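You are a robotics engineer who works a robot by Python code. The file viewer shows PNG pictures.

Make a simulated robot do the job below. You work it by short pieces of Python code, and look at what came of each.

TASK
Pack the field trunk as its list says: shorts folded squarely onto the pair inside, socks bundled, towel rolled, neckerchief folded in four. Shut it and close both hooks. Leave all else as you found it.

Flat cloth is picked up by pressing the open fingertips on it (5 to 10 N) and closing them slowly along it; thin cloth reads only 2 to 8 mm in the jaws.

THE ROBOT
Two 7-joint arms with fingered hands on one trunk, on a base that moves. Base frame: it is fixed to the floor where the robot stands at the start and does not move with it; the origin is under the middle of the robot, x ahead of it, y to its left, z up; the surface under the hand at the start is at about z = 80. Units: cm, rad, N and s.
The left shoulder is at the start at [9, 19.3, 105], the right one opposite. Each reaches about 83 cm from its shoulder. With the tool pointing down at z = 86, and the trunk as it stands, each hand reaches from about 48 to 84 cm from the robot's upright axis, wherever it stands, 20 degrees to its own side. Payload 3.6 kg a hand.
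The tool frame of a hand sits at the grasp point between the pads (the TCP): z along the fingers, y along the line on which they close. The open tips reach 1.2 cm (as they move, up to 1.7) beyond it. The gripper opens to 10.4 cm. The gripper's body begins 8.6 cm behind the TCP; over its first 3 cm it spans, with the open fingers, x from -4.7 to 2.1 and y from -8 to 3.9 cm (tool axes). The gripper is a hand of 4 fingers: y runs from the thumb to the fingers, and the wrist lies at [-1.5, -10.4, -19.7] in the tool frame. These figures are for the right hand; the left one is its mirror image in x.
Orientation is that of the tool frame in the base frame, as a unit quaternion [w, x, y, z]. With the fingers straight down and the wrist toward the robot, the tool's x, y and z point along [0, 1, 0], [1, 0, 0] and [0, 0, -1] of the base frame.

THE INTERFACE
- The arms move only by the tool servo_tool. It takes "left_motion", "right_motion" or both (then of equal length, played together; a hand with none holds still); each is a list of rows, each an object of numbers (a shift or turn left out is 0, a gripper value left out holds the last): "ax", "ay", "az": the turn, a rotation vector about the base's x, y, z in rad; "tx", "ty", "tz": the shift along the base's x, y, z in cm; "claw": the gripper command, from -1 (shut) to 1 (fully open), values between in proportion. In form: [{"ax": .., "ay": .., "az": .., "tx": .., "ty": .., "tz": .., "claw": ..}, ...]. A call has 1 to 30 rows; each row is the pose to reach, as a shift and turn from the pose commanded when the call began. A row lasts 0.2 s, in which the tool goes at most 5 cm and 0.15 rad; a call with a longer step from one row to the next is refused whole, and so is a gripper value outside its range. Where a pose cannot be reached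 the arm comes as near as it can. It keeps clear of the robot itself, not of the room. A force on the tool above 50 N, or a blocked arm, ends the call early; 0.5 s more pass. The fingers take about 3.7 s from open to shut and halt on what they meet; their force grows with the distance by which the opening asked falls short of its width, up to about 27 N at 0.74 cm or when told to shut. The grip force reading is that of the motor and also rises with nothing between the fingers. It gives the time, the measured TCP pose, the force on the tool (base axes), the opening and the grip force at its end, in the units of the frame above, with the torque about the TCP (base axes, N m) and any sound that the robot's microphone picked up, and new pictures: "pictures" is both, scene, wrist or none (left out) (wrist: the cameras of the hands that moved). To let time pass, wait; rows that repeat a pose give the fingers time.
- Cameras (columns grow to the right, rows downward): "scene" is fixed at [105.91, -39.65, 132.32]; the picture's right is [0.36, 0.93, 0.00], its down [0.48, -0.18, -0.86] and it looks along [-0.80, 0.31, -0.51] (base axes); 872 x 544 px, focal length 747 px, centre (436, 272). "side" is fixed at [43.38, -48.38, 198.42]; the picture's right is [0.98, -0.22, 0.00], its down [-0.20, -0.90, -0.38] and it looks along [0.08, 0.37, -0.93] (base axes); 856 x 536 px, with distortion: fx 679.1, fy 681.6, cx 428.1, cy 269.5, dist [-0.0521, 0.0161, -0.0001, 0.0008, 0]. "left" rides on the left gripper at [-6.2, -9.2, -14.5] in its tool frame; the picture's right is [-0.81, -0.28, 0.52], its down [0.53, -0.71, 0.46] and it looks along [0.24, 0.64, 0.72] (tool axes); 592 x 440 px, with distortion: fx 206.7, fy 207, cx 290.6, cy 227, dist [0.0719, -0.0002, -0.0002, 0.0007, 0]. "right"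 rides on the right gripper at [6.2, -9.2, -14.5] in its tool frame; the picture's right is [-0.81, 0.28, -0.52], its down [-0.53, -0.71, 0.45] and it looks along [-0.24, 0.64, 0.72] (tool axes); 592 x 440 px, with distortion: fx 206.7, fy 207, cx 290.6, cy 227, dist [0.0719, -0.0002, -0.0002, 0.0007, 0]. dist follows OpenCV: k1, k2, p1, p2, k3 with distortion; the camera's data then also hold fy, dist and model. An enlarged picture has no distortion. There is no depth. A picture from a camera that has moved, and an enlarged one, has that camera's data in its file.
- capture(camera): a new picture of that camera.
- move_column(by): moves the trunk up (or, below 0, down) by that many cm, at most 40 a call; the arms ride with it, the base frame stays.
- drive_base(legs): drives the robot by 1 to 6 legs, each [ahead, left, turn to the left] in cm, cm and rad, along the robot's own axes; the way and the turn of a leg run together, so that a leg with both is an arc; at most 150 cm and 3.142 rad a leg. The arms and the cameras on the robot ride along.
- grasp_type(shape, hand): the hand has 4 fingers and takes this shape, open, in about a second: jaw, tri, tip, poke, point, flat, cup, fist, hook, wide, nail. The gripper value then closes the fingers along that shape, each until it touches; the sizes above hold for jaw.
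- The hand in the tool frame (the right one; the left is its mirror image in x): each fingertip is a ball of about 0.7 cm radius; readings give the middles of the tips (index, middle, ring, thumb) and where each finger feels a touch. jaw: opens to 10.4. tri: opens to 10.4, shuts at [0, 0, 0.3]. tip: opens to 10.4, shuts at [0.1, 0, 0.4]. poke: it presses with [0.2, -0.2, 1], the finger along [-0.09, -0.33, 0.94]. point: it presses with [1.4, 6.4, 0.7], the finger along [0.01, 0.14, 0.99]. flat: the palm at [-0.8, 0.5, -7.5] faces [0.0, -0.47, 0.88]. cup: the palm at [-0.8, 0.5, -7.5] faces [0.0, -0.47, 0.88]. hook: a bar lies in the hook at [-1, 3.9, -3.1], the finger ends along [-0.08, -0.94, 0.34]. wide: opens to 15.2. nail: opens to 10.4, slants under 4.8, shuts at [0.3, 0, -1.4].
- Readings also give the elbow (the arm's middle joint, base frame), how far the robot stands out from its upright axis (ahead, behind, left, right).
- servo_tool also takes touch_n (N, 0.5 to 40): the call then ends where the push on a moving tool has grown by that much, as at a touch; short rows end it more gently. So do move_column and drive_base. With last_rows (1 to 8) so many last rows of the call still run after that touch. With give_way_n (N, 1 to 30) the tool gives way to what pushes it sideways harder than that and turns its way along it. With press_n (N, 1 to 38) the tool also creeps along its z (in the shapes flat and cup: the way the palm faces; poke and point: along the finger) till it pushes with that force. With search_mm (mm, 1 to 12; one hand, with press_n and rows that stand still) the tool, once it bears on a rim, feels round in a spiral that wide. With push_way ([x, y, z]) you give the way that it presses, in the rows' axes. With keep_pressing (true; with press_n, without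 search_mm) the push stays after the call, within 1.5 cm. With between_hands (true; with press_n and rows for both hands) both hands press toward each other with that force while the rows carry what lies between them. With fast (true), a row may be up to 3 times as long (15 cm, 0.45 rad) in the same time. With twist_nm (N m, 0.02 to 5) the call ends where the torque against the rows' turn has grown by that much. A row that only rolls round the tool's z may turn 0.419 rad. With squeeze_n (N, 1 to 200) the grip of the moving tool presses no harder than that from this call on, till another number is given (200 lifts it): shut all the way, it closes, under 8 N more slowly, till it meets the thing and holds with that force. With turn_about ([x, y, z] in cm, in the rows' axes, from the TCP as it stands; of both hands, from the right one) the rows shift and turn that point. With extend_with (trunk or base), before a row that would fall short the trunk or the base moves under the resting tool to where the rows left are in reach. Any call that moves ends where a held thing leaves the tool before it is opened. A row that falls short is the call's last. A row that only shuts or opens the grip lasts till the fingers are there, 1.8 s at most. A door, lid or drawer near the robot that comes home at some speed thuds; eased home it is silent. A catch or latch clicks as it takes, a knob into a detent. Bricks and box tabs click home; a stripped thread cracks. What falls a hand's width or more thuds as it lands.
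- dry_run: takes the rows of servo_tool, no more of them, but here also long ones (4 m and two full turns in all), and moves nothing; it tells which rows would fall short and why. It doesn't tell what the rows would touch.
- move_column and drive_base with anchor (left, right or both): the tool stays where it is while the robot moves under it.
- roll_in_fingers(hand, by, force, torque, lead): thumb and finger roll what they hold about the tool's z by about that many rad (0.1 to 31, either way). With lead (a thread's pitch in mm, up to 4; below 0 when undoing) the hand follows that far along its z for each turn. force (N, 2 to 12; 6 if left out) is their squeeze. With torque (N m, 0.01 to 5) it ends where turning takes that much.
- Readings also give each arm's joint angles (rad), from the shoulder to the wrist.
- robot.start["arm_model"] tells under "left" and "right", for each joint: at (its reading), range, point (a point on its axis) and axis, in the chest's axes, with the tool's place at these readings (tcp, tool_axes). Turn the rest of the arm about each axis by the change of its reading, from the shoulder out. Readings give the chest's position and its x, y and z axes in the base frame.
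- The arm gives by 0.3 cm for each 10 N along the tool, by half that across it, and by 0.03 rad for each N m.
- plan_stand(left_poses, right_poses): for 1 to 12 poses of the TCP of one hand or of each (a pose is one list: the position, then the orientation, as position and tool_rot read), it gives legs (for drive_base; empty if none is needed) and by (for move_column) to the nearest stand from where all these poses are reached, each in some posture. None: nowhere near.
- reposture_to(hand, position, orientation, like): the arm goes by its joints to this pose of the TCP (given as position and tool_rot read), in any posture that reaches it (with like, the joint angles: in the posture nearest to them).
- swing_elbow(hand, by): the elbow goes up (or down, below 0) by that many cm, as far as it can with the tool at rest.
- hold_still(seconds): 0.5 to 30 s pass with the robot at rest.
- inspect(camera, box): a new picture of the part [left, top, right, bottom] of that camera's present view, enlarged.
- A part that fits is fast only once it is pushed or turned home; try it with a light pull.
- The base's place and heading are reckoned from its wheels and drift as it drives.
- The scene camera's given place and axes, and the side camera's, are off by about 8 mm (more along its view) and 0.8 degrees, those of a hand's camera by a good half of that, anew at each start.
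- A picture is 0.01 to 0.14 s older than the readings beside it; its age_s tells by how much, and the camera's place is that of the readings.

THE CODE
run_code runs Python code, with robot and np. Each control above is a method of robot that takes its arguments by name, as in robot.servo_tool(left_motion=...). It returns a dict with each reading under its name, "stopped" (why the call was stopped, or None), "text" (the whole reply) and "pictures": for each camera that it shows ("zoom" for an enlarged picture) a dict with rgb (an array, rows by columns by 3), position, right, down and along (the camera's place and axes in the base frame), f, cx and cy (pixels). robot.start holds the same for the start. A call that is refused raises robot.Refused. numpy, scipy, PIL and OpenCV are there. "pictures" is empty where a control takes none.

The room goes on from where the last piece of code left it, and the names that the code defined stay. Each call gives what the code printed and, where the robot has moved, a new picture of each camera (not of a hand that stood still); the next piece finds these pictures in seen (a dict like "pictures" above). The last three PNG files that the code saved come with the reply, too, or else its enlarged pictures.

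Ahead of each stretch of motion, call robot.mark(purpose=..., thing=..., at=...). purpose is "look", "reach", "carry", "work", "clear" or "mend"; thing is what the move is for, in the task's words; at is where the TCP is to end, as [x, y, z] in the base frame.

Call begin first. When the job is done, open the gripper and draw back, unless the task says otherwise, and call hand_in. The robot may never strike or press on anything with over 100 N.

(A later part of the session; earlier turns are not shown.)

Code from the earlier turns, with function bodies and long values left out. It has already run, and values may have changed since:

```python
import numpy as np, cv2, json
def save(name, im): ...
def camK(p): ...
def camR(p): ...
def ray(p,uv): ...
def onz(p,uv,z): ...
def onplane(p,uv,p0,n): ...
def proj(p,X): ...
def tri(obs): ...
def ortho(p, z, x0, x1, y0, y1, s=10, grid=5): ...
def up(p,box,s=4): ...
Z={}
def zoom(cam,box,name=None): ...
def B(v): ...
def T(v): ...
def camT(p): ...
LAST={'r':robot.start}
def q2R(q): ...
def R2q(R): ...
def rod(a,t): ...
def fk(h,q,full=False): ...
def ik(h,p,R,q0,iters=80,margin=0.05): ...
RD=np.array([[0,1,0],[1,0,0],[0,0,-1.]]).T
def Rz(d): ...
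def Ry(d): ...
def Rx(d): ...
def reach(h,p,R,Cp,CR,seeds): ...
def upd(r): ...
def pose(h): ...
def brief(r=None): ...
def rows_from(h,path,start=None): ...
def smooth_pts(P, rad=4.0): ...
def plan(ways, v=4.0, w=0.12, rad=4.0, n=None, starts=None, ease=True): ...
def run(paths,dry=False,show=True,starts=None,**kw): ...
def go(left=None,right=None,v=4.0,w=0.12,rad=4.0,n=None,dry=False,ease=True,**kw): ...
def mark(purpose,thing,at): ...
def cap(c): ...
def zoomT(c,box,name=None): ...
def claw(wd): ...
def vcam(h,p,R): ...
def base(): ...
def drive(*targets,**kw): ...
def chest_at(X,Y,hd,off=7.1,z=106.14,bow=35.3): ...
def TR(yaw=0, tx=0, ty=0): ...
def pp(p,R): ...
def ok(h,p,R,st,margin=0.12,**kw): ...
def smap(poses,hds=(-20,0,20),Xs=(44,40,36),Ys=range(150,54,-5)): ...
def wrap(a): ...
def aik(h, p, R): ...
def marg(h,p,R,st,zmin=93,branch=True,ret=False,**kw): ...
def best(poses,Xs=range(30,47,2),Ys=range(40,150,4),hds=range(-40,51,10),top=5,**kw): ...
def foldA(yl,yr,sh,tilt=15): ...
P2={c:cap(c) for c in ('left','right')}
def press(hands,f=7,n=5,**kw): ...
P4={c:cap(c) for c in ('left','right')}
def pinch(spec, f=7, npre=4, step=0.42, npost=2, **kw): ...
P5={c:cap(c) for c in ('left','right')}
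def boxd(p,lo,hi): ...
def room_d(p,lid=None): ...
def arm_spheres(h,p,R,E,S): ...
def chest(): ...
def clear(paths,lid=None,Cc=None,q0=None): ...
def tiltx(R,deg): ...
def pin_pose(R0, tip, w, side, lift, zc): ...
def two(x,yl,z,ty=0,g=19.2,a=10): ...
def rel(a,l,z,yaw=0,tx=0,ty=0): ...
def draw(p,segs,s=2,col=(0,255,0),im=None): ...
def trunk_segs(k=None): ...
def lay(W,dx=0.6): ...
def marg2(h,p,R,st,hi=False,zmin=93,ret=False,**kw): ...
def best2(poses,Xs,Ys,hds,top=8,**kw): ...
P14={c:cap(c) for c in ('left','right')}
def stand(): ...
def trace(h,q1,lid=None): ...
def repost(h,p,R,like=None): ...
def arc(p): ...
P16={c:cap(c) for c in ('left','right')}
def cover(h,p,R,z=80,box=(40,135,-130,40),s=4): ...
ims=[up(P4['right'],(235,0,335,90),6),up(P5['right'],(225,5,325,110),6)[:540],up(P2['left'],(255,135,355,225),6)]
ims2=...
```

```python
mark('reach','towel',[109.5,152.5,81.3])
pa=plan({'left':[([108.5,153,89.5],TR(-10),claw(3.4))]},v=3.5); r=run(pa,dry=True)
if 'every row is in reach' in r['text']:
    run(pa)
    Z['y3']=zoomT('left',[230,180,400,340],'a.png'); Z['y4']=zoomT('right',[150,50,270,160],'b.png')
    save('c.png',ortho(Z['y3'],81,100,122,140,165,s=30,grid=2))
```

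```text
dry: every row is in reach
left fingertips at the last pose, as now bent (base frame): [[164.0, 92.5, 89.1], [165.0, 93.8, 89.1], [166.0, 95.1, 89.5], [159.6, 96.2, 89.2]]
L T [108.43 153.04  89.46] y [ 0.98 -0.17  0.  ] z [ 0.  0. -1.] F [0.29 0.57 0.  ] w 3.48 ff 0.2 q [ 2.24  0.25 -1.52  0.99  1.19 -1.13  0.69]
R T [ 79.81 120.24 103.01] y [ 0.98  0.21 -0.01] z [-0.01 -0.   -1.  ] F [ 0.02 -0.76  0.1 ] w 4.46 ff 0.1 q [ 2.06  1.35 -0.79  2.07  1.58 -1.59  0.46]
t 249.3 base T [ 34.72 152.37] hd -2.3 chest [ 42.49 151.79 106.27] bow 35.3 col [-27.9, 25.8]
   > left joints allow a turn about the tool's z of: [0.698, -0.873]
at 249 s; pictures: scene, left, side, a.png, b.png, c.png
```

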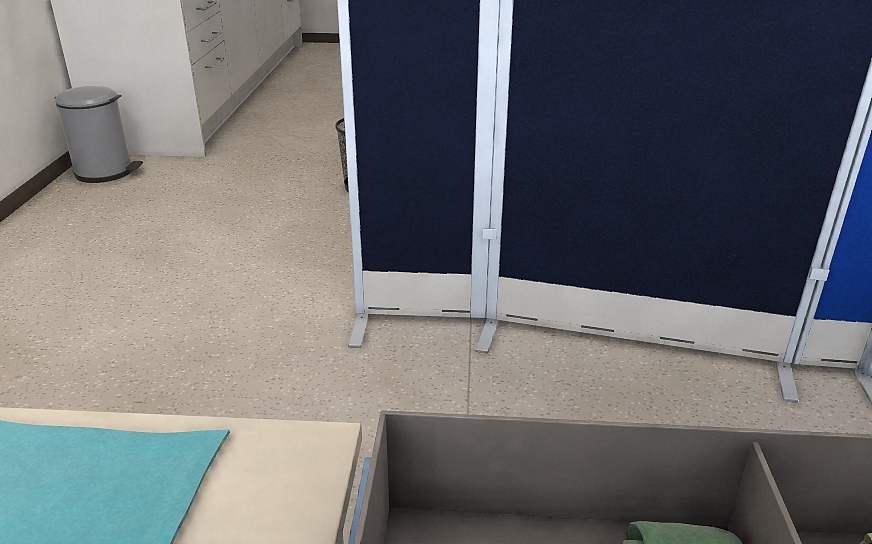

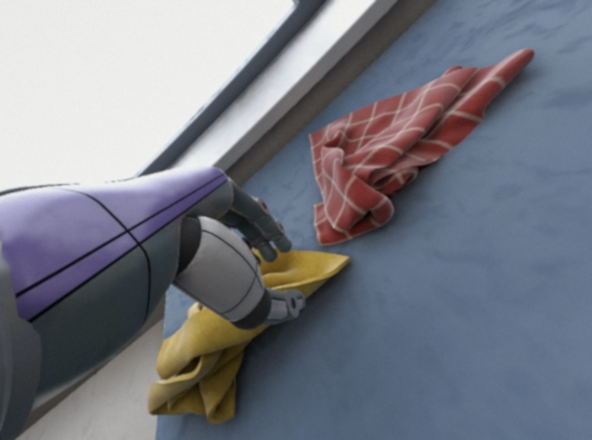

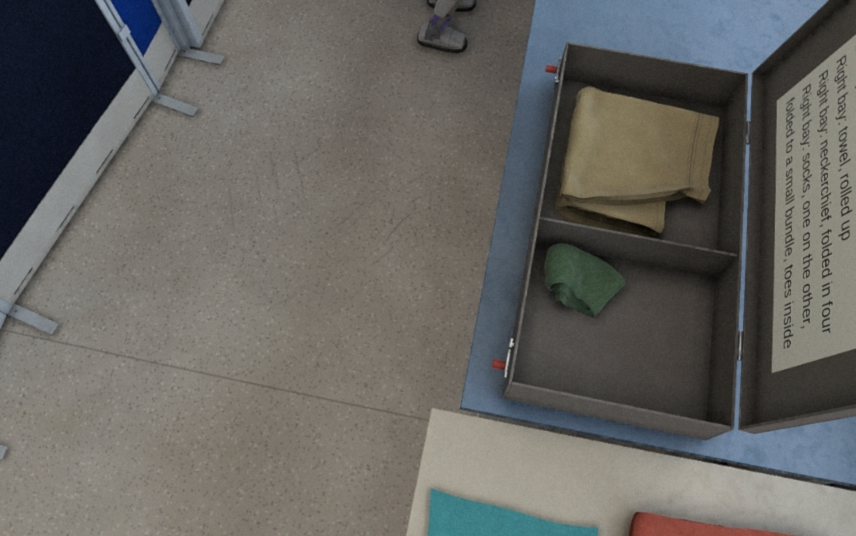

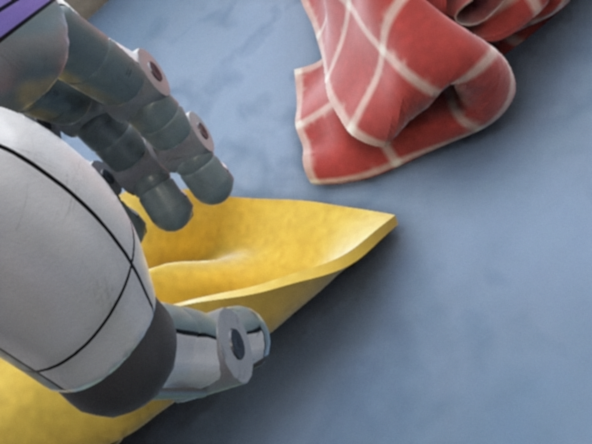

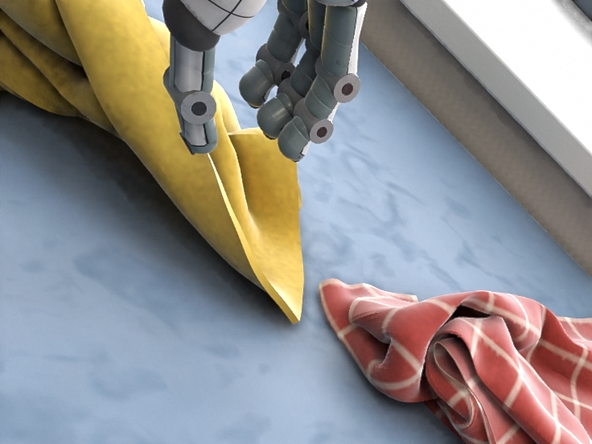

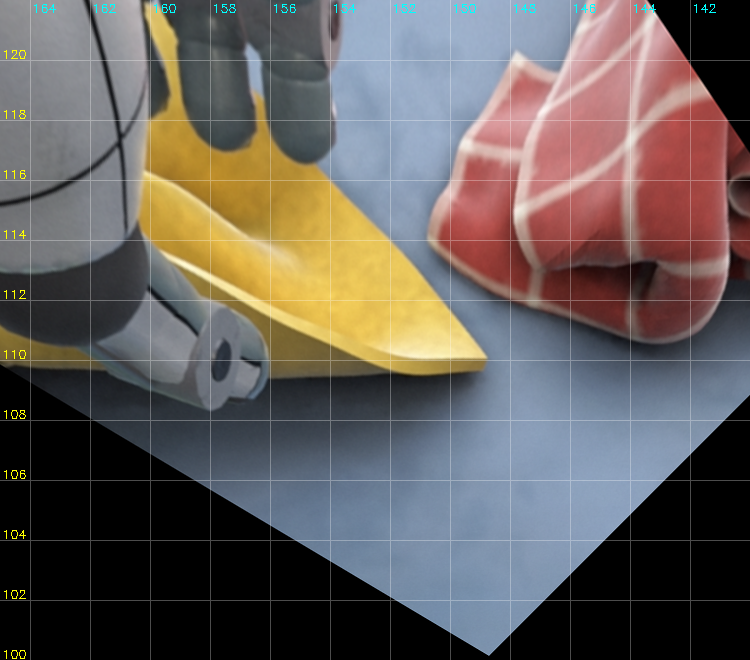

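```python
go(left=[([109.1,152.0,85],TR(-10)),([109.1,152.0,81.9],TR(-10))],v=2,rad=1.5,show=False)
pinch({'left':0},f=4,npre=5)
print(LAST['r']['left_fingertips'])
zoom('left',[230,180,400,340],'a.png'); zoom('right',[150,50,270,160],'b.png');
```

```text
L T [109.19 151.9   81.36] y [ 0.98 -0.17 -0.  ] z [-0. -0. -1.] F [0.51 0.34 4.3 ] w 0.77 ff 26.6 q [ 2.1   0.18 -1.54  0.89  1.1  -1.    0.69]
R T [ 79.77 120.22 103.01] y [ 0.98  0.21 -0.01] z [-0.01 -0.   -1.  ] F [ 0.02 -0.76 -0.1 ] w 4.46 ff 0.0 q [ 2.06  1.35 -0.79  2.07  1.58 -1.59  0.46]
t 255.1 base T [ 34.73 152.37] hd -2.3 chest [ 42.46 151.79 106.27] bow 35.2 col [-27.9, 25.8]
   > left joints allow a turn about the tool's z of: [0.698, -0.698]
[[-0.17, 1.09, 0.27], [1.09, 1.01, 0.29], [2.74, 0.71, 0.1], [0.08, -0.33, 0.06]]
at 255 s; pictures: scene, left, side, a.png, b.png
```

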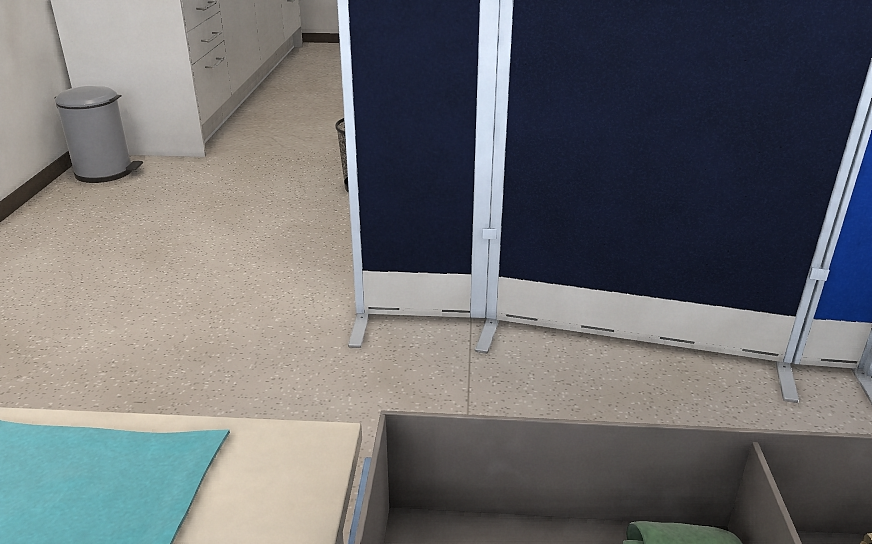

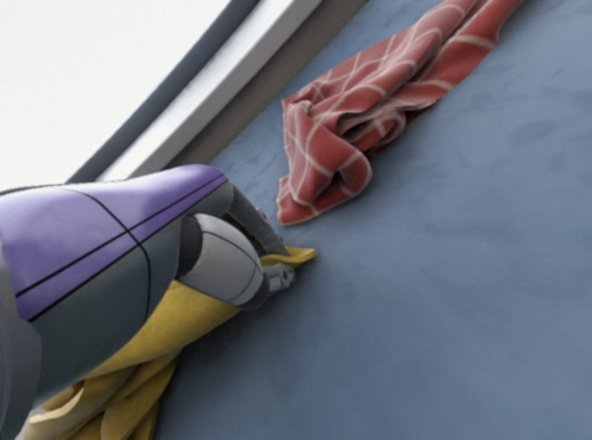

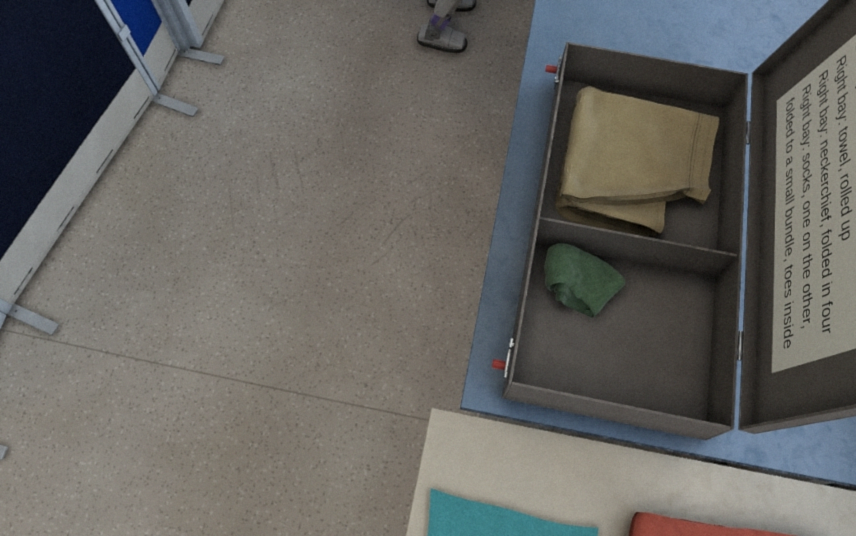

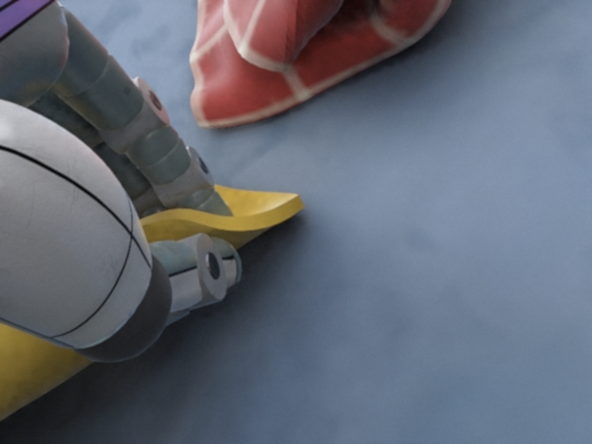

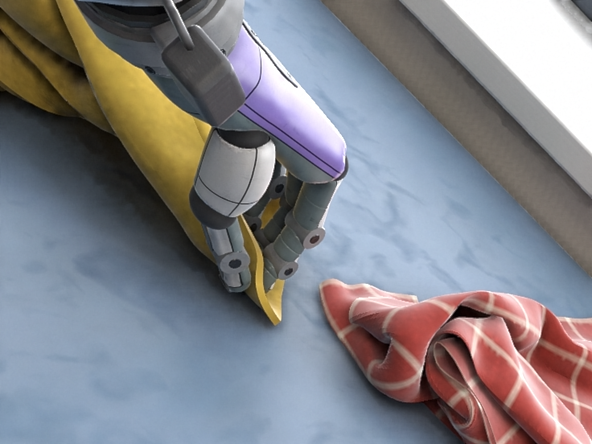

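```python
def TY(yaw,pitch=0,roll=0): return Rz(yaw)@Ry(-pitch)@RD@Rz(roll)   # pitch: fingers lean forward
mark('work','towel',[93,158,130])
pa=plan({'left':[([105,160,101],TY(-15,10)),([93,158,130],TY(-25,45))],'right':[([79,123,103],TY(22,20)),([78,127,102],TY(38,45),claw(5))]},v=3,rad=8)
r=run(pa,dry=True)
if 'every row is in reach' in r['text']:
    run(pa)
```

```text
dry: every row is in reach
left fingertips at the last pose, as now bent (base frame): [[150.5, 104.7, 130.3], [151.4, 105.6, 130.2], [152.4, 106.9, 130.2], [149.9, 105.8, 129.5]]
right fingertips at the last pose, as now bent (base frame): [[125.7, 84.6, 103.8], [126.1, 82.9, 103.8], [126.3, 81.2, 104.0], [121.7, 83.0, 99.7]]
L T [ 92.92 158.13 129.78] y [ 0.64 -0.3   0.7 ] z [ 0.63 -0.3  -0.71] F [-0.61  0.38 -0.3 ] w 0.17 ff 26.8 q [ 2.69  0.75 -1.14  1.74  1.18 -1.14  0.76]
R T [ 78.05 127.02 102.  ] y [0.56 0.43 0.71] z [ 0.56  0.43 -0.71] F [ 0.55 -0.74  0.2 ] w 4.9 ff 0.2 q [ 2.2   1.88 -1.44  2.4   2.32 -0.3  -0.65]
t 259.7 base T [ 34.72 152.37] hd -2.3 chest [ 42.53 151.8  106.1 ] bow 35.4 col [-27.9, 25.8]
   > left joints allow a turn about the tool's z of: [1.92, -1.745]
   > right joints allow a turn about the tool's z of: [0.0, -3.316]
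at 260 s; pictures: scene, right, left, side
```

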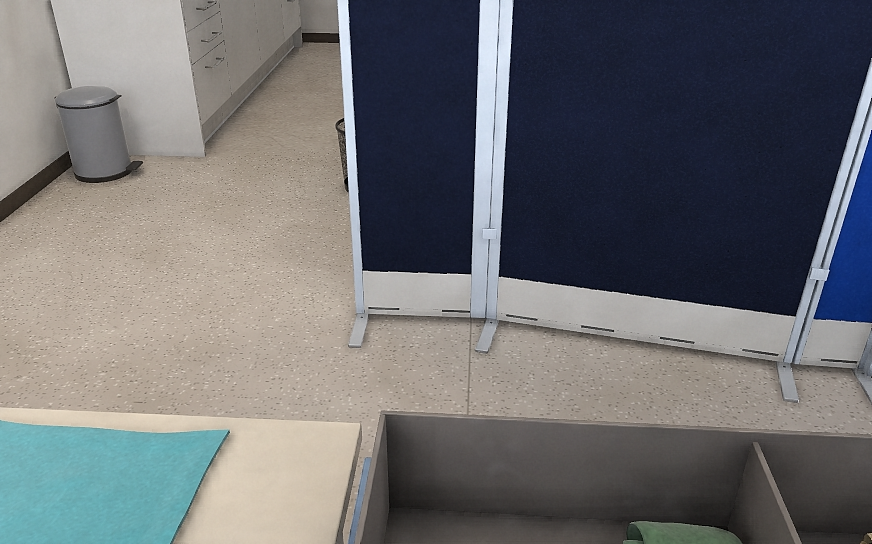

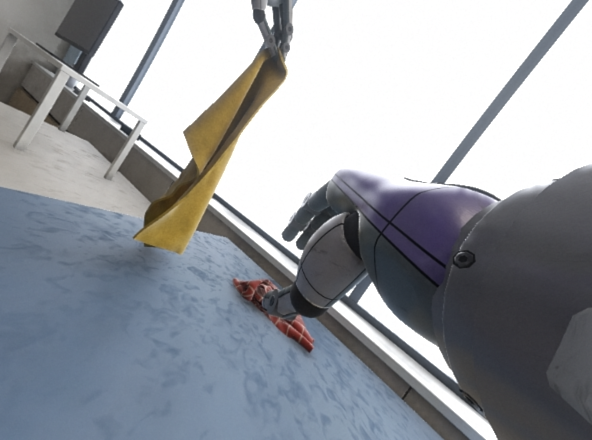

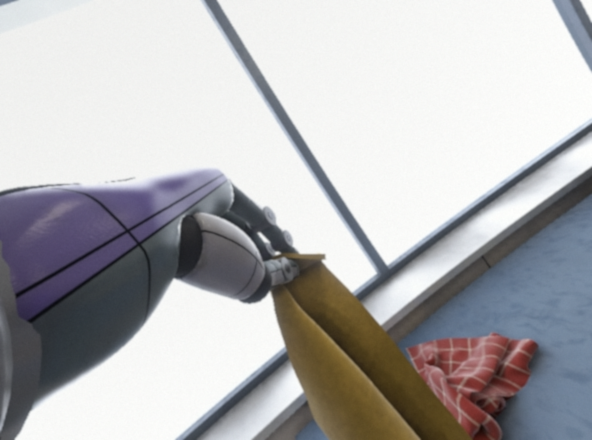

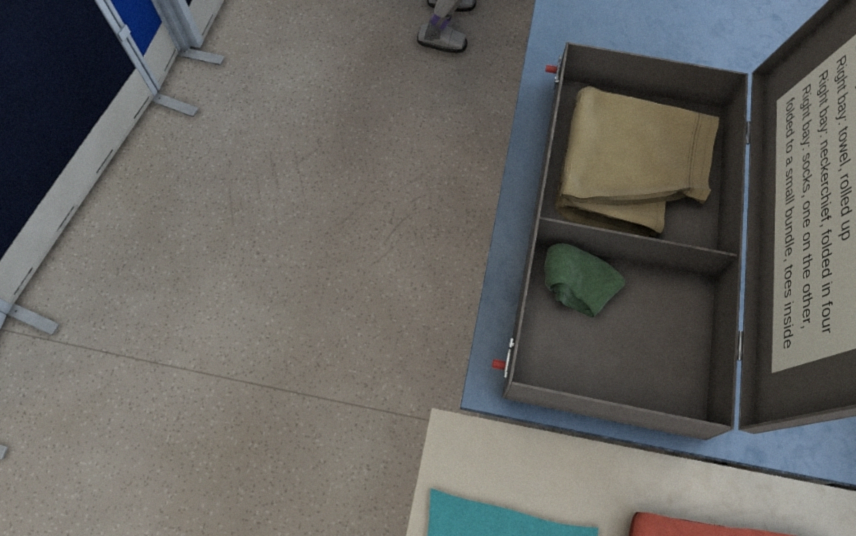

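```python
brief()
Z['h1']=zoomT('right',[100,10,340,270],'a.png'); Z['h2']=zoomT('right',[150,85,250,185],'b.png'); Z['h3']=zoomT('left',[240,220,500,440],'c.png')
Pr=cap('right'); pL,_=pose('left')
for nm,uv in (('B',(184,132)),('D',(182,254)),('tip',(133,238)),('low',(147,247))):
    o,v=ray(Pr,uv); print(nm,[(np.round(o+v*t,1).tolist(),round(float(np.linalg.norm(o+v*t-pL)),1)) for t in (40,45,50,55,60)])
print(Pr['position'])
```

```text
L T [ 92.92 158.13 129.78] y [ 0.64 -0.3   0.7 ] z [ 0.63 -0.3  -0.71] F [-0.61  0.38 -0.3 ] w 0.17 ff 26.8 q [ 2.69  0.75 -1.14  1.74  1.18 -1.14  0.76]
R T [ 78.05 127.02 102.  ] y [0.56 0.43 0.71] z [ 0.56  0.43 -0.71] F [ 0.55 -0.74  0.2 ] w 4.9 ff 0.2 q [ 2.2   1.88 -1.44  2.4   2.32 -0.3  -0.65]
t 259.7 base T [ 34.72 152.37] hd -2.3 chest [ 42.53 151.8  106.1 ] bow 35.4 col [-27.9, 25.8]
   > left joints allow a turn about the tool's z of: [1.92, -1.745]
   > right joints allow a turn about the tool's z of: [0.0, -3.316]
B [([82.7, 155.3, 106.8], 25.3), ([85.5, 159.5, 107.0], 24.0), ([88.2, 163.7, 107.1], 23.8), ([90.9, 167.9, 107.2], 24.7), ([93.6, 172.1, 107.4], 26.4)]
D [([87.6, 147.1, 89.9], 41.7), ([91.0, 150.2, 87.9], 42.7), ([94.3, 153.4, 85.9], 44.1), ([97.6, 156.6, 83.9], 46.1), ([100.9, 159.7, 82.0], 48.5)]
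tip [([82.3, 151.4, 89.4], 42.3), ([84.9, 155.1, 87.3], 43.3), ([87.6, 158.8, 85.3], 44.8), ([90.3, 162.5, 83.2], 46.8), ([92.9, 166.2, 81.2], 49.3)]
low [([83.9, 150.0, 88.9], 42.7), ([86.7, 153.5, 86.8], 43.7), ([89.6, 157.0, 84.7], 45.2), ([92.4, 160.5, 82.6], 47.3), ([95.3, 164.1, 80.5], 49.7)]
[ 61.01 121.78 105.76]
at 263 s; pictures: a.png, b.png, c.png
```

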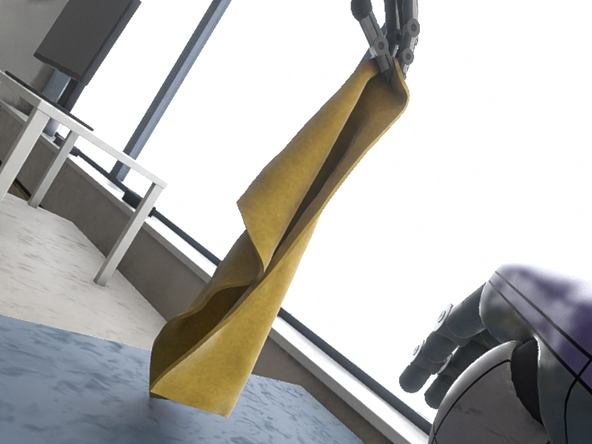

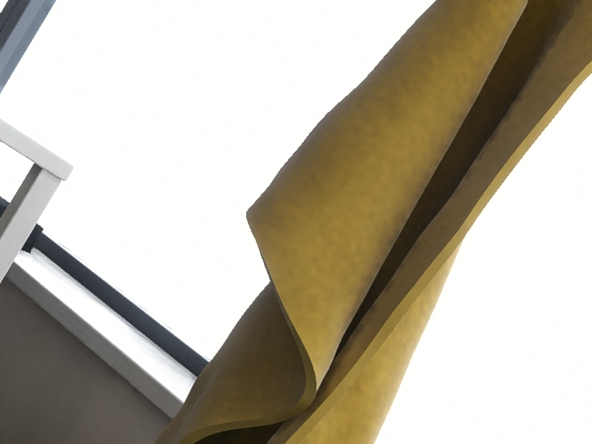

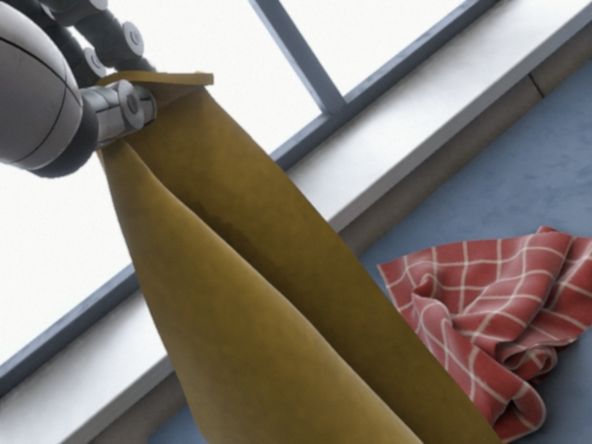

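```python
def HS(az,el=0,roll=0):
    # right hand, handshake: z along azimuth az (el below level), x up
    z=np.array([np.cos(np.radians(az))*np.cos(np.radians(el)),np.sin(np.radians(az))*np.cos(np.radians(el)),-np.sin(np.radians(el))])
    x=np.array([0,0,1.])-z*z[2]; x/=np.linalg.norm(x); return np.c_[x,np.cross(z,x),z]@Rz(roll)
st=stand()
for P in ([95,162,131],[98,165,131]):
    print(P,[(y,p,ro,marg2('left',P,TY(y,p,ro),st)) for y,p,ro in ((-25,45,-90),(0,45,-70),(0,45,-90),(10,45,-60),(20,45,-45),(0,55,-90))])
for az in (20,35,50,65):
    print(az,[marg2('right',P,HS(az,el),st) for P in ([92,156,107],[83,147,107]) for el in (0,20)])
```

```text
[95, 162, 131] [(-25, 45, -90, 0.07), (0, 45, -70, -0.01), (0, 45, -90, -1.0), (10, 45, -60, 0.01), (20, 45, -45, 0.05), (0, 55, -90, -0.05)]
[98, 165, 131] [(-25, 45, -90, 0.12), (0, 45, -70, 0.07), (0, 45, -90, -1.0), (10, 45, -60, 0.09), (20, 45, -45, 0.11), (0, 55, -90, 0.01)]
20 [-0.0, -0.07, -0.08, 0.07]
35 [0.29, 0.15, -0.1, -0.03]
50 [0.29, 0.36, -0.13, -0.07]
65 [0.33, 0.38, -0.06, -0.01]
at 263 s; pictures: none, as the robot has not moved
```

```python
res=[]
for X in (96,100,104):
  for Y in (158,165,172):
    for y in (-45,-30,-15,0,15):
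      for p in (40,55,70):
        for ro in (-30,-45,-60,-75):
            R=TY(y,p,ro); az=np.degrees(np.arctan2(R[1,1],R[0,1]))
            if az>38: res.append((marg2('left',[X,Y,130.5],R,st),X,Y,y,p,ro,round(az)))
res.sort(reverse=True); print(res[:12]); print([r for r in res if r[-1]>58][:8])
```

```text
[(0.89, 104, 172, -30, 70, -45, 41), (0.83, 104, 165, -30, 70, -45, 41), (0.82, 104, 172, -15, 70, -30, 44), (0.79, 104, 165, -15, 70, -30, 44), (0.77, 104, 158, -30, 70, -45, 41), (0.75, 104, 172, -30, 70, -60, 49), (0.73, 100, 172, -30, 70, -45, 41), (0.72, 104, 172, -45, 70, -75, 40), (0.71, 104, 172, -15, 70, -45, 56), (0.71, 104, 158, -15, 70, -30, 44), (0.71, 100, 165, -30, 70, -45, 41), (0.69, 104, 165, -45, 70, -75, 40)]
[(0.68, 104, 172, 0, 70, -30, 59), (0.59, 104, 165, 0, 70, -30, 59), (0.58, 100, 172, 0, 70, -30, 59), (0.56, 104, 172, 15, 70, -30, 74), (0.56, 104, 172, -15, 70, -60, 64), (0.55, 104, 172, 0, 70, -45, 71), (0.52, 104, 158, 0, 70, -30, 59), (0.5, 100, 172, 15, 70, -30, 74)]
at 263 s; pictures: none, as the robot has not moved
```

```python
H1=dict(cam=Pr,pL=pL.copy())
mark('work','towel',[101,165,130.7])
pa=plan({'left':[([101,165,130.7],TY(-15,70,-45))]},v=2,w=0.09); r=run(pa,dry=True)
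if 'every row is in reach' in r['text']:
    run(pa)
    H2=dict(cam=cap('right'),pL=pose('left')[0],left=cap('left'))
    Z['h4']=zoomT('right',[110,20,340,270],'a.png'); save('b.png',H2['cam']['rgb'])
```

```text
dry: every row is in reach
left fingertips at the last pose, as now bent (base frame): [[160.9, 108.0, 131.8], [161.0, 109.3, 130.3], [161.1, 110.4, 129.0], [160.0, 108.1, 130.8]]
L T [101.04 164.94 130.62] y [0.41 0.62 0.66] z [ 0.91 -0.24 -0.34] F [-0.03  0.31  0.1 ] w 0.14 ff 26.8 q [ 2.5   0.67 -1.15  1.78  0.34 -1.46  1.8 ]
R T [ 78.06 127.03 101.99] y [0.56 0.43 0.71] z [ 0.56  0.43 -0.71] F [ 0.32 -0.95  0.4 ] w 4.9 ff 0.0 q [ 2.2   1.88 -1.44  2.4   2.32 -0.3  -0.65]
t 266.0 base T [ 34.72 152.37] hd -2.3 chest [ 42.51 151.79 106.18] bow 35.3 col [-27.9, 25.8]
   > left joints allow a turn about the tool's z of: [1.222, -1.745]
at 268 s; pictures: scene, left, side, a.png, b.png
```

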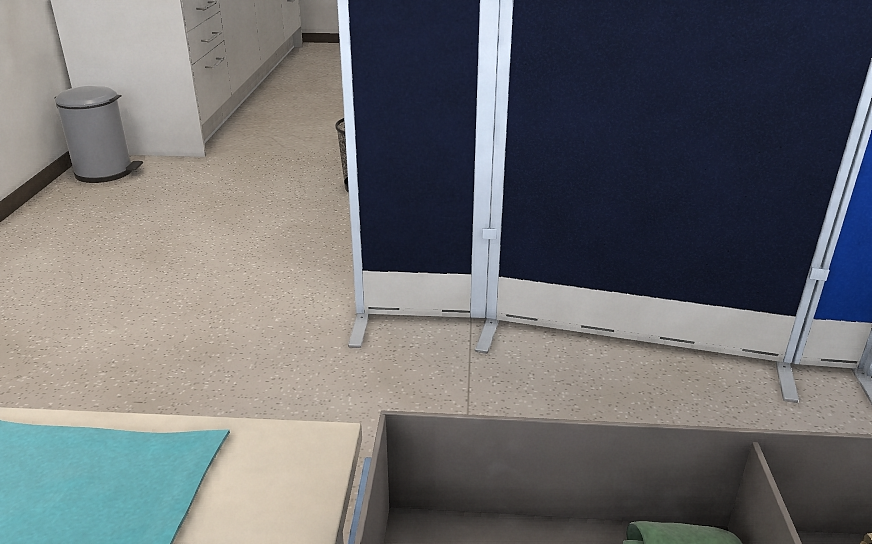

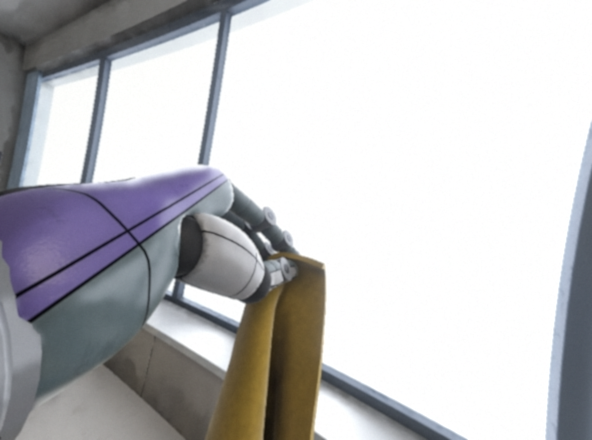

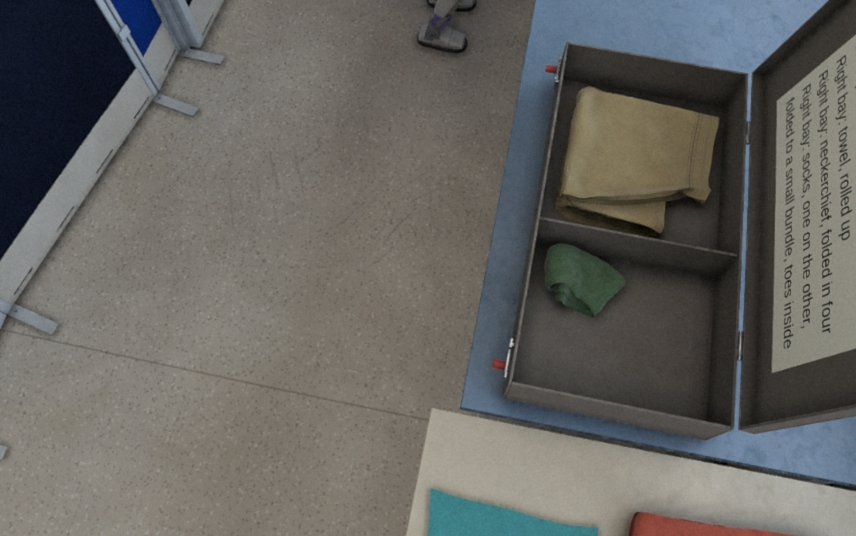

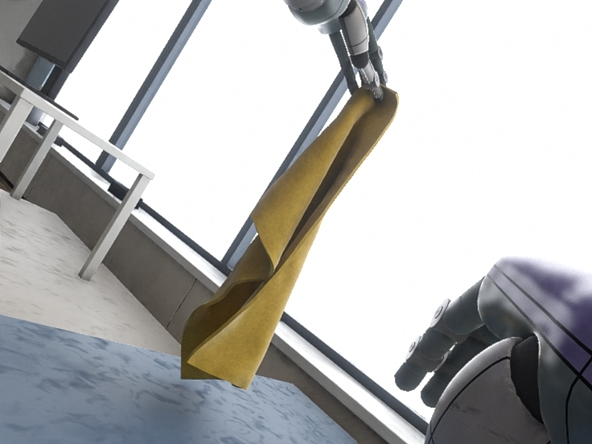

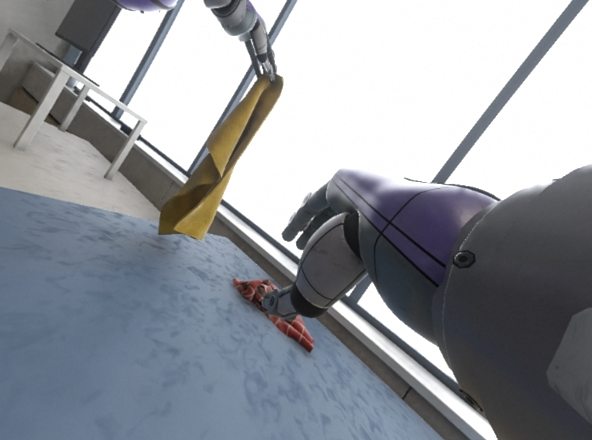

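```python
import inspect
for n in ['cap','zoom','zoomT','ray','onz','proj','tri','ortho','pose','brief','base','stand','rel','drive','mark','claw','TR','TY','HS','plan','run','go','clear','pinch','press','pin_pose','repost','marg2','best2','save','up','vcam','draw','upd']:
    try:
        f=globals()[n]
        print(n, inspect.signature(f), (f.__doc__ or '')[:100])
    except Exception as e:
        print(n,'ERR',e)
brief()
cr=cap('right'); cl=cap('left')
print(cr.keys())
```

```text
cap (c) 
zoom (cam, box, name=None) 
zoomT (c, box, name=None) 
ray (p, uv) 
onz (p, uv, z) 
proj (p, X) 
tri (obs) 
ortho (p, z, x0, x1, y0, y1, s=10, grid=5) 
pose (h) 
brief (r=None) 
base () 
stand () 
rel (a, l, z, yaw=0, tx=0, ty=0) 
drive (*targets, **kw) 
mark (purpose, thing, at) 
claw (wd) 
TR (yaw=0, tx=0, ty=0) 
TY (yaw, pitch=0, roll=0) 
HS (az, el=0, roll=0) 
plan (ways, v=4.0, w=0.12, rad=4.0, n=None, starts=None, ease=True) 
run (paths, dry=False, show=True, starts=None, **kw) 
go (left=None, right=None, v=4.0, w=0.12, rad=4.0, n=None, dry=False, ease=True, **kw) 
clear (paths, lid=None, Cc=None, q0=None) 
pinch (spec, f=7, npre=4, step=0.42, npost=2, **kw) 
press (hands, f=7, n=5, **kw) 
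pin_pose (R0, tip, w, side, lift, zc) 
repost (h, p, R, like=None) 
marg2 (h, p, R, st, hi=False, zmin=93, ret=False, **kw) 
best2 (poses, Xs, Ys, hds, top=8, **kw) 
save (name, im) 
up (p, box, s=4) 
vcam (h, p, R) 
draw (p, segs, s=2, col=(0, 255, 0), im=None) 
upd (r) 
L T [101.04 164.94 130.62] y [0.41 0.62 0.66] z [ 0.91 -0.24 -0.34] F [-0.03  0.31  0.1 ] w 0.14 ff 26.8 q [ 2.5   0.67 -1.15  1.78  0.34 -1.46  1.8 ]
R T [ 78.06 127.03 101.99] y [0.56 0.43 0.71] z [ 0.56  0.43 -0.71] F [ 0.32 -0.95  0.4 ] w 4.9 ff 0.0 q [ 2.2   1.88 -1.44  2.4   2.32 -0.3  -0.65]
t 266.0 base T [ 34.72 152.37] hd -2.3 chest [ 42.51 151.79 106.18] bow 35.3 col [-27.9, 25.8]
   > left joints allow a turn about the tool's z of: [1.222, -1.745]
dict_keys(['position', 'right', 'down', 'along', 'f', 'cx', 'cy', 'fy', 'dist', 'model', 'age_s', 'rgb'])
at 272 s; pictures: none, as the robot has not moved
```

```python
save('a.png',up(cr,(0,0,592,440),2)); save('b.png',up(cl,(0,0,592,440),2))
cs=cap('side'); save('c.png',cs['rgb'])
print(cr['position'],T(cr['position']), T(cl['position']))
```

```text
[ 61.01 121.78 105.76] [  5.25 136.11 105.76] [ 11.67 178.84 133.61]
at 273 s; pictures: a.png, b.png, c.png
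```

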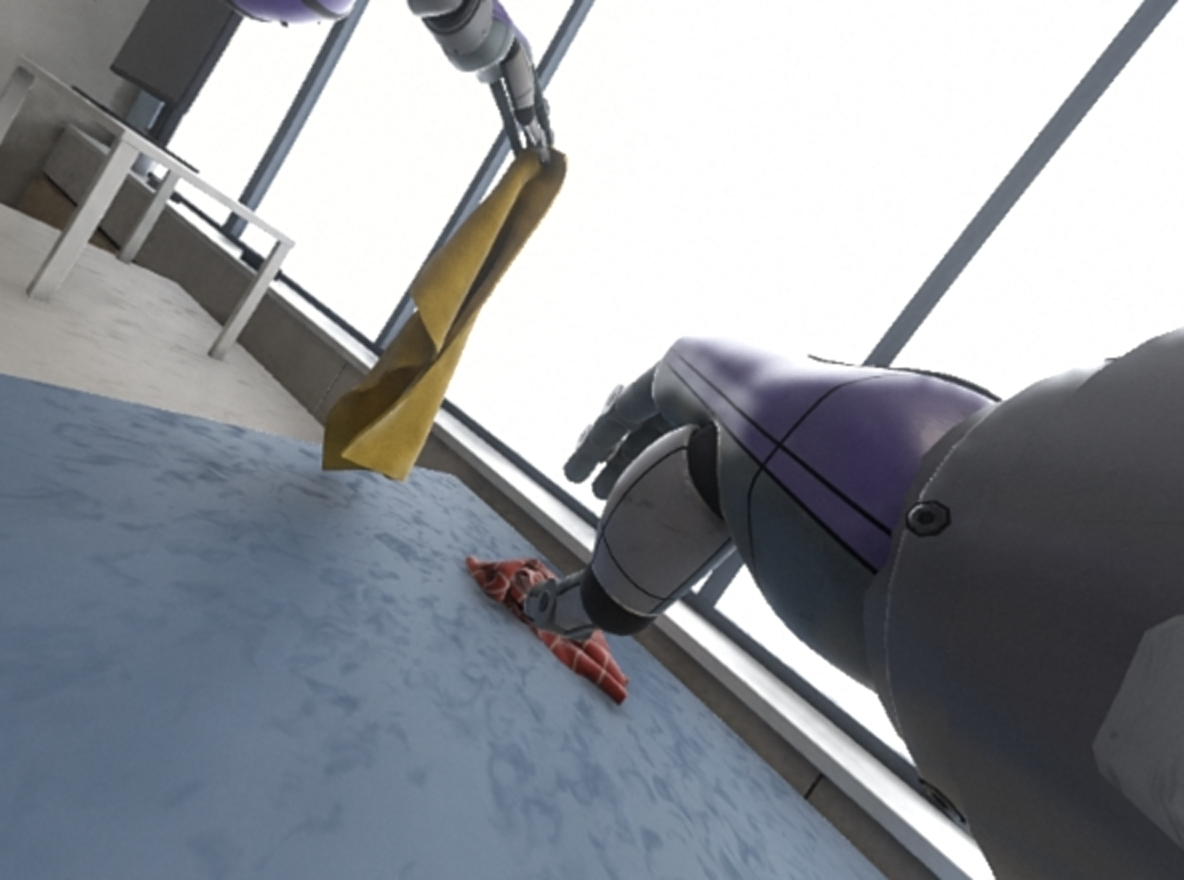

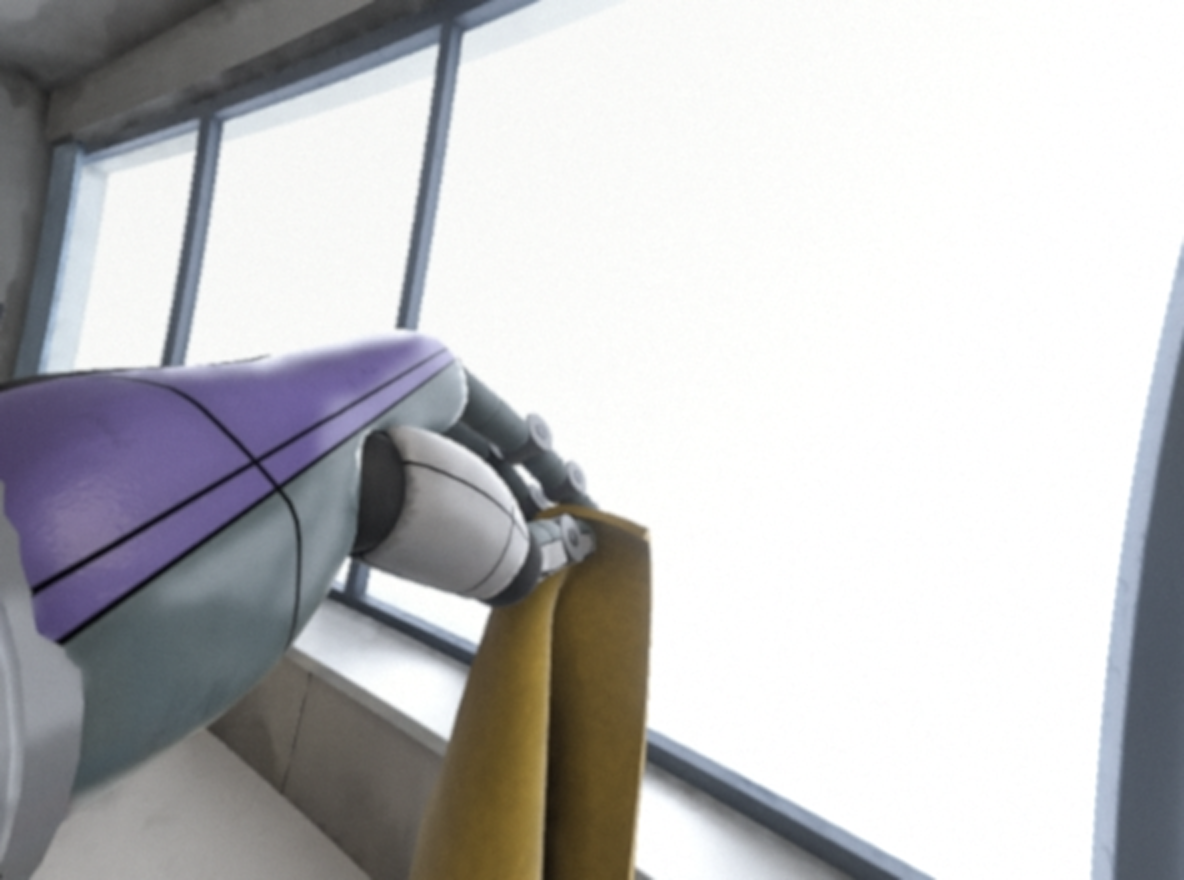

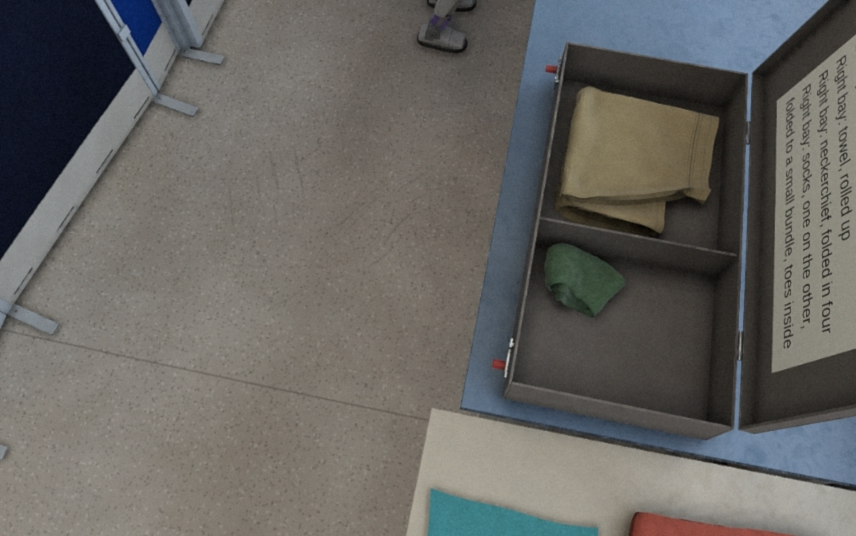

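```python
z=zoomT('right',[130,50,330,260],'z1.png')
print({k:(v if k!='rgb' else v.shape) for k,v in z.items()})
print([ (k,type(v)) for k,v in H1.items()], [ (k,type(v)) for k,v in H2.items()])
save('h1.png',up(H1['cam'],(130,30,370,260),3)); save('h2.png',up(H2['cam'],(130,30,370,260),3))
print(H1['pL'],H2['pL'],H1['cam']['position'],H2['cam']['position'])
```

```text
{'position': array([ 61.01, 121.78, 105.76]), 'right': array([ 0.36, -0.75,  0.56]), 'down': array([ 0.18, -0.53, -0.83]), 'along': array([ 0.92,  0.4 , -0.05]), 'f': 456.5, 'cx': 423.2, 'cy': 371.4, 'age_s': 0.02, 'rgb': (444, 592, 3)}
[('cam', <class 'dict'>), ('pL', <class 'numpy.ndarray'>)] [('cam', <class 'dict'>), ('pL', <class 'numpy.ndarray'>), ('left', <class 'dict'>)]
[ 92.92 158.13 129.78] [101.04 164.94 130.62] [ 61.01 121.78 105.76] [ 61.01 121.78 105.76]
at 273 s; pictures: z1.png, h1.png, h2.png
```

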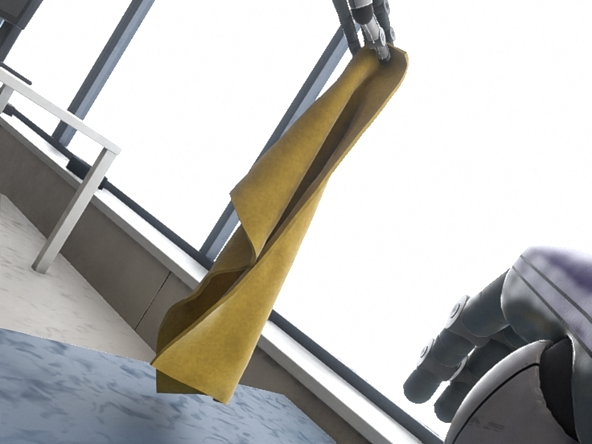

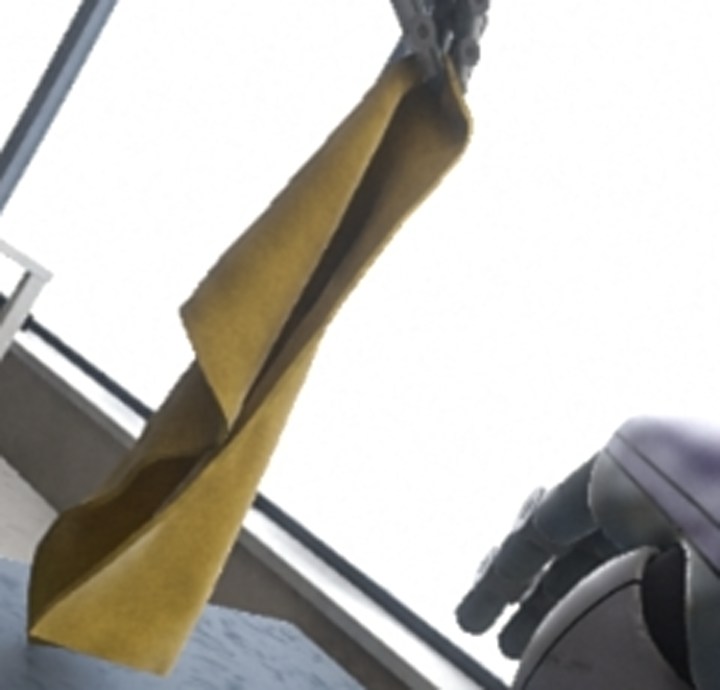

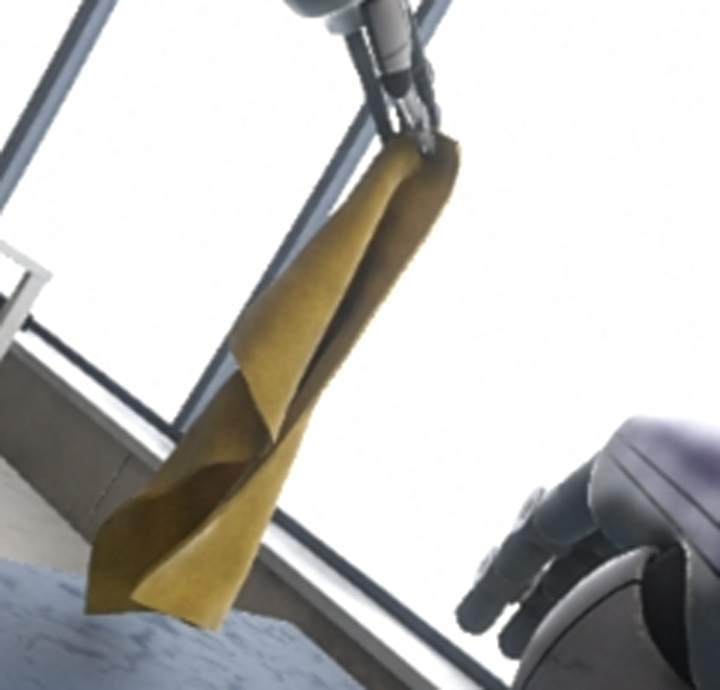

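```python
st=stand(); print(st)
print(np.round(HS(0,0),2), np.round(HS(30,-20),2))
pL,RL=pose('left'); print(np.round(RL,2))
def HSL(az,el,roll=0):
    # left handshake: x down
    z=np.array([np.cos(np.radians(el))*np.cos(np.radians(az)),np.cos(np.radians(el))*np.sin(np.radians(az)),np.sin(np.radians(el))])
    y=np.array([-np.sin(np.radians(az)),np.cos(np.radians(az)),0.]); x=np.cross(y,z)
    r=np.radians(roll); y2=np.cos(r)*y-np.sin(r)*x; x2=np.cross(y2,z)
    return np.stack([x2,y2,z],1)
for p in [(100,155,133),(102,160,133),(100,165,133)]:
  for az in (0,10,20,30):
    print(p,az,[ (el,ro,round(float(marg2('left',np.array(p,float),HSL(az,el,ro),st)),2)) for el in (-10,-30) for ro in (0,25,45)])
for p in [(93,152,110),(95,157,110),(95,146,110)]:
    print(p,[ (az,el,round(float(marg2('right',np.array(p,float),HS(az,el),st)),2)) for az in (10,20,30,40) for el in (0,-20)])
print('side cam top edge on table', [np.round(onz(cs,(u,0),80),1) for u in (540,650,750,850)])
```

```text
(np.float64(34.724900643670665), np.float64(152.37454700601145), np.float64(-2.2998332530963643))
[[ 0.  0.  1.]
 [ 0. -1.  0.]
 [ 1.  0.  0.]] [[-0.3   0.5   0.81]
 [-0.17 -0.87  0.47]
 [ 0.94  0.    0.34]]
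[[-0.06  0.41  0.91]
 [ 0.74  0.62 -0.24]
 [-0.67  0.66 -0.34]]
(100, 155, 133) 0 [(-10, 0, 0.12), (-10, 25, 0.25), (-10, 45, 0.38), (-30, 0, -1.0), (-30, 25, 0.1), (-30, 45, 0.24)]
(100, 155, 133) 10 [(-10, 0, -1.0), (-10, 25, 0.18), (-10, 45, 0.31), (-30, 0, -1.0), (-30, 25, -1.0), (-30, 45, 0.19)]
(100, 155, 133) 20 [(-10, 0, -1.0), (-10, 25, 0.12), (-10, 45, 0.22), (-30, 0, -1.0), (-30, 25, -1.0), (-30, 45, -1.0)]
(100, 155, 133) 30 [(-10, 0, -1.0), (-10, 25, -1.0), (-10, 45, 0.15), (-30, 0, -1.0), (-30, 25, -1.0), (-30, 45, -1.0)]
(102, 160, 133) 0 [(-10, 0, 0.2), (-10, 25, 0.33), (-10, 45, 0.47), (-30, 0, -1.0), (-30, 25, 0.21), (-30, 45, 0.32)]
(102, 160, 133) 10 [(-10, 0, 0.14), (-10, 25, 0.27), (-10, 45, 0.39), (-30, 0, -1.0), (-30, 25, -1.0), (-30, 45, 0.26)]
(102, 160, 133) 20 [(-10, 0, -1.0), (-10, 25, 0.21), (-10, 45, 0.32), (-30, 0, -1.0), (-30, 25, -1.0), (-30, 45, 0.21)]
(102, 160, 133) 30 [(-10, 0, -1.0), (-10, 25, -1.0), (-10, 45, 0.24), (-30, 0, -1.0), (-30, 25, -1.0), (-30, 45, -1.0)]
(100, 165, 133) 0 [(-10, 0, 0.21), (-10, 25, 0.36), (-10, 45, 0.49), (-30, 0, 0.06), (-30, 25, 0.21), (-30, 45, 0.3)]
(100, 165, 133) 10 [(-10, 0, 0.16), (-10, 25, 0.31), (-10, 45, 0.44), (-30, 0, -1.0), (-30, 25, 0.18), (-30, 45, 0.27)]
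(100, 165, 133) 20 [(-10, 0, 0.13), (-10, 25, 0.26), (-10, 45, 0.38), (-30, 0, -1.0), (-30, 25, 0.15), (-30, 45, 0.23)]
(100, 165, 133) 30 [(-10, 0, -1.0), (-10, 25, 0.2), (-10, 45, 0.31), (-30, 0, -1.0), (-30, 25, -1.0), (-30, 45, 0.18)]
(93, 152, 110) [(10, 0, -0.06), (10, -20, 0.02), (20, 0, 0.12), (20, -20, 0.07), (30, 0, 0.24), (30, -20, 0.13), (40, 0, 0.3), (40, -20, 0.32)]
(95, 157, 110) [(10, 0, 0.05), (10, -20, 0.12), (20, 0, 0.13), (20, -20, 0.04), (30, 0, 0.27), (30, -20, 0.16), (40, 0, 0.43), (40, -20, 0.33)]
(95, 146, 110) [(10, 0, 0.13), (10, -20, 0.09), (20, 0, 0.22), (20, -20, 0.1), (30, 0, 0.32), (30, -20, 0.27), (40, 0, 0.29), (40, -20, 0.35)]
side cam top edge on table [array([61. , 91.1, 80. ]), array([85.6, 96.5, 80. ]), array([108.3, 101.6,  80. ]), array([131.4, 106.9,  80. ])]
at 273 s; pictures: none, as the robot has not moved
```

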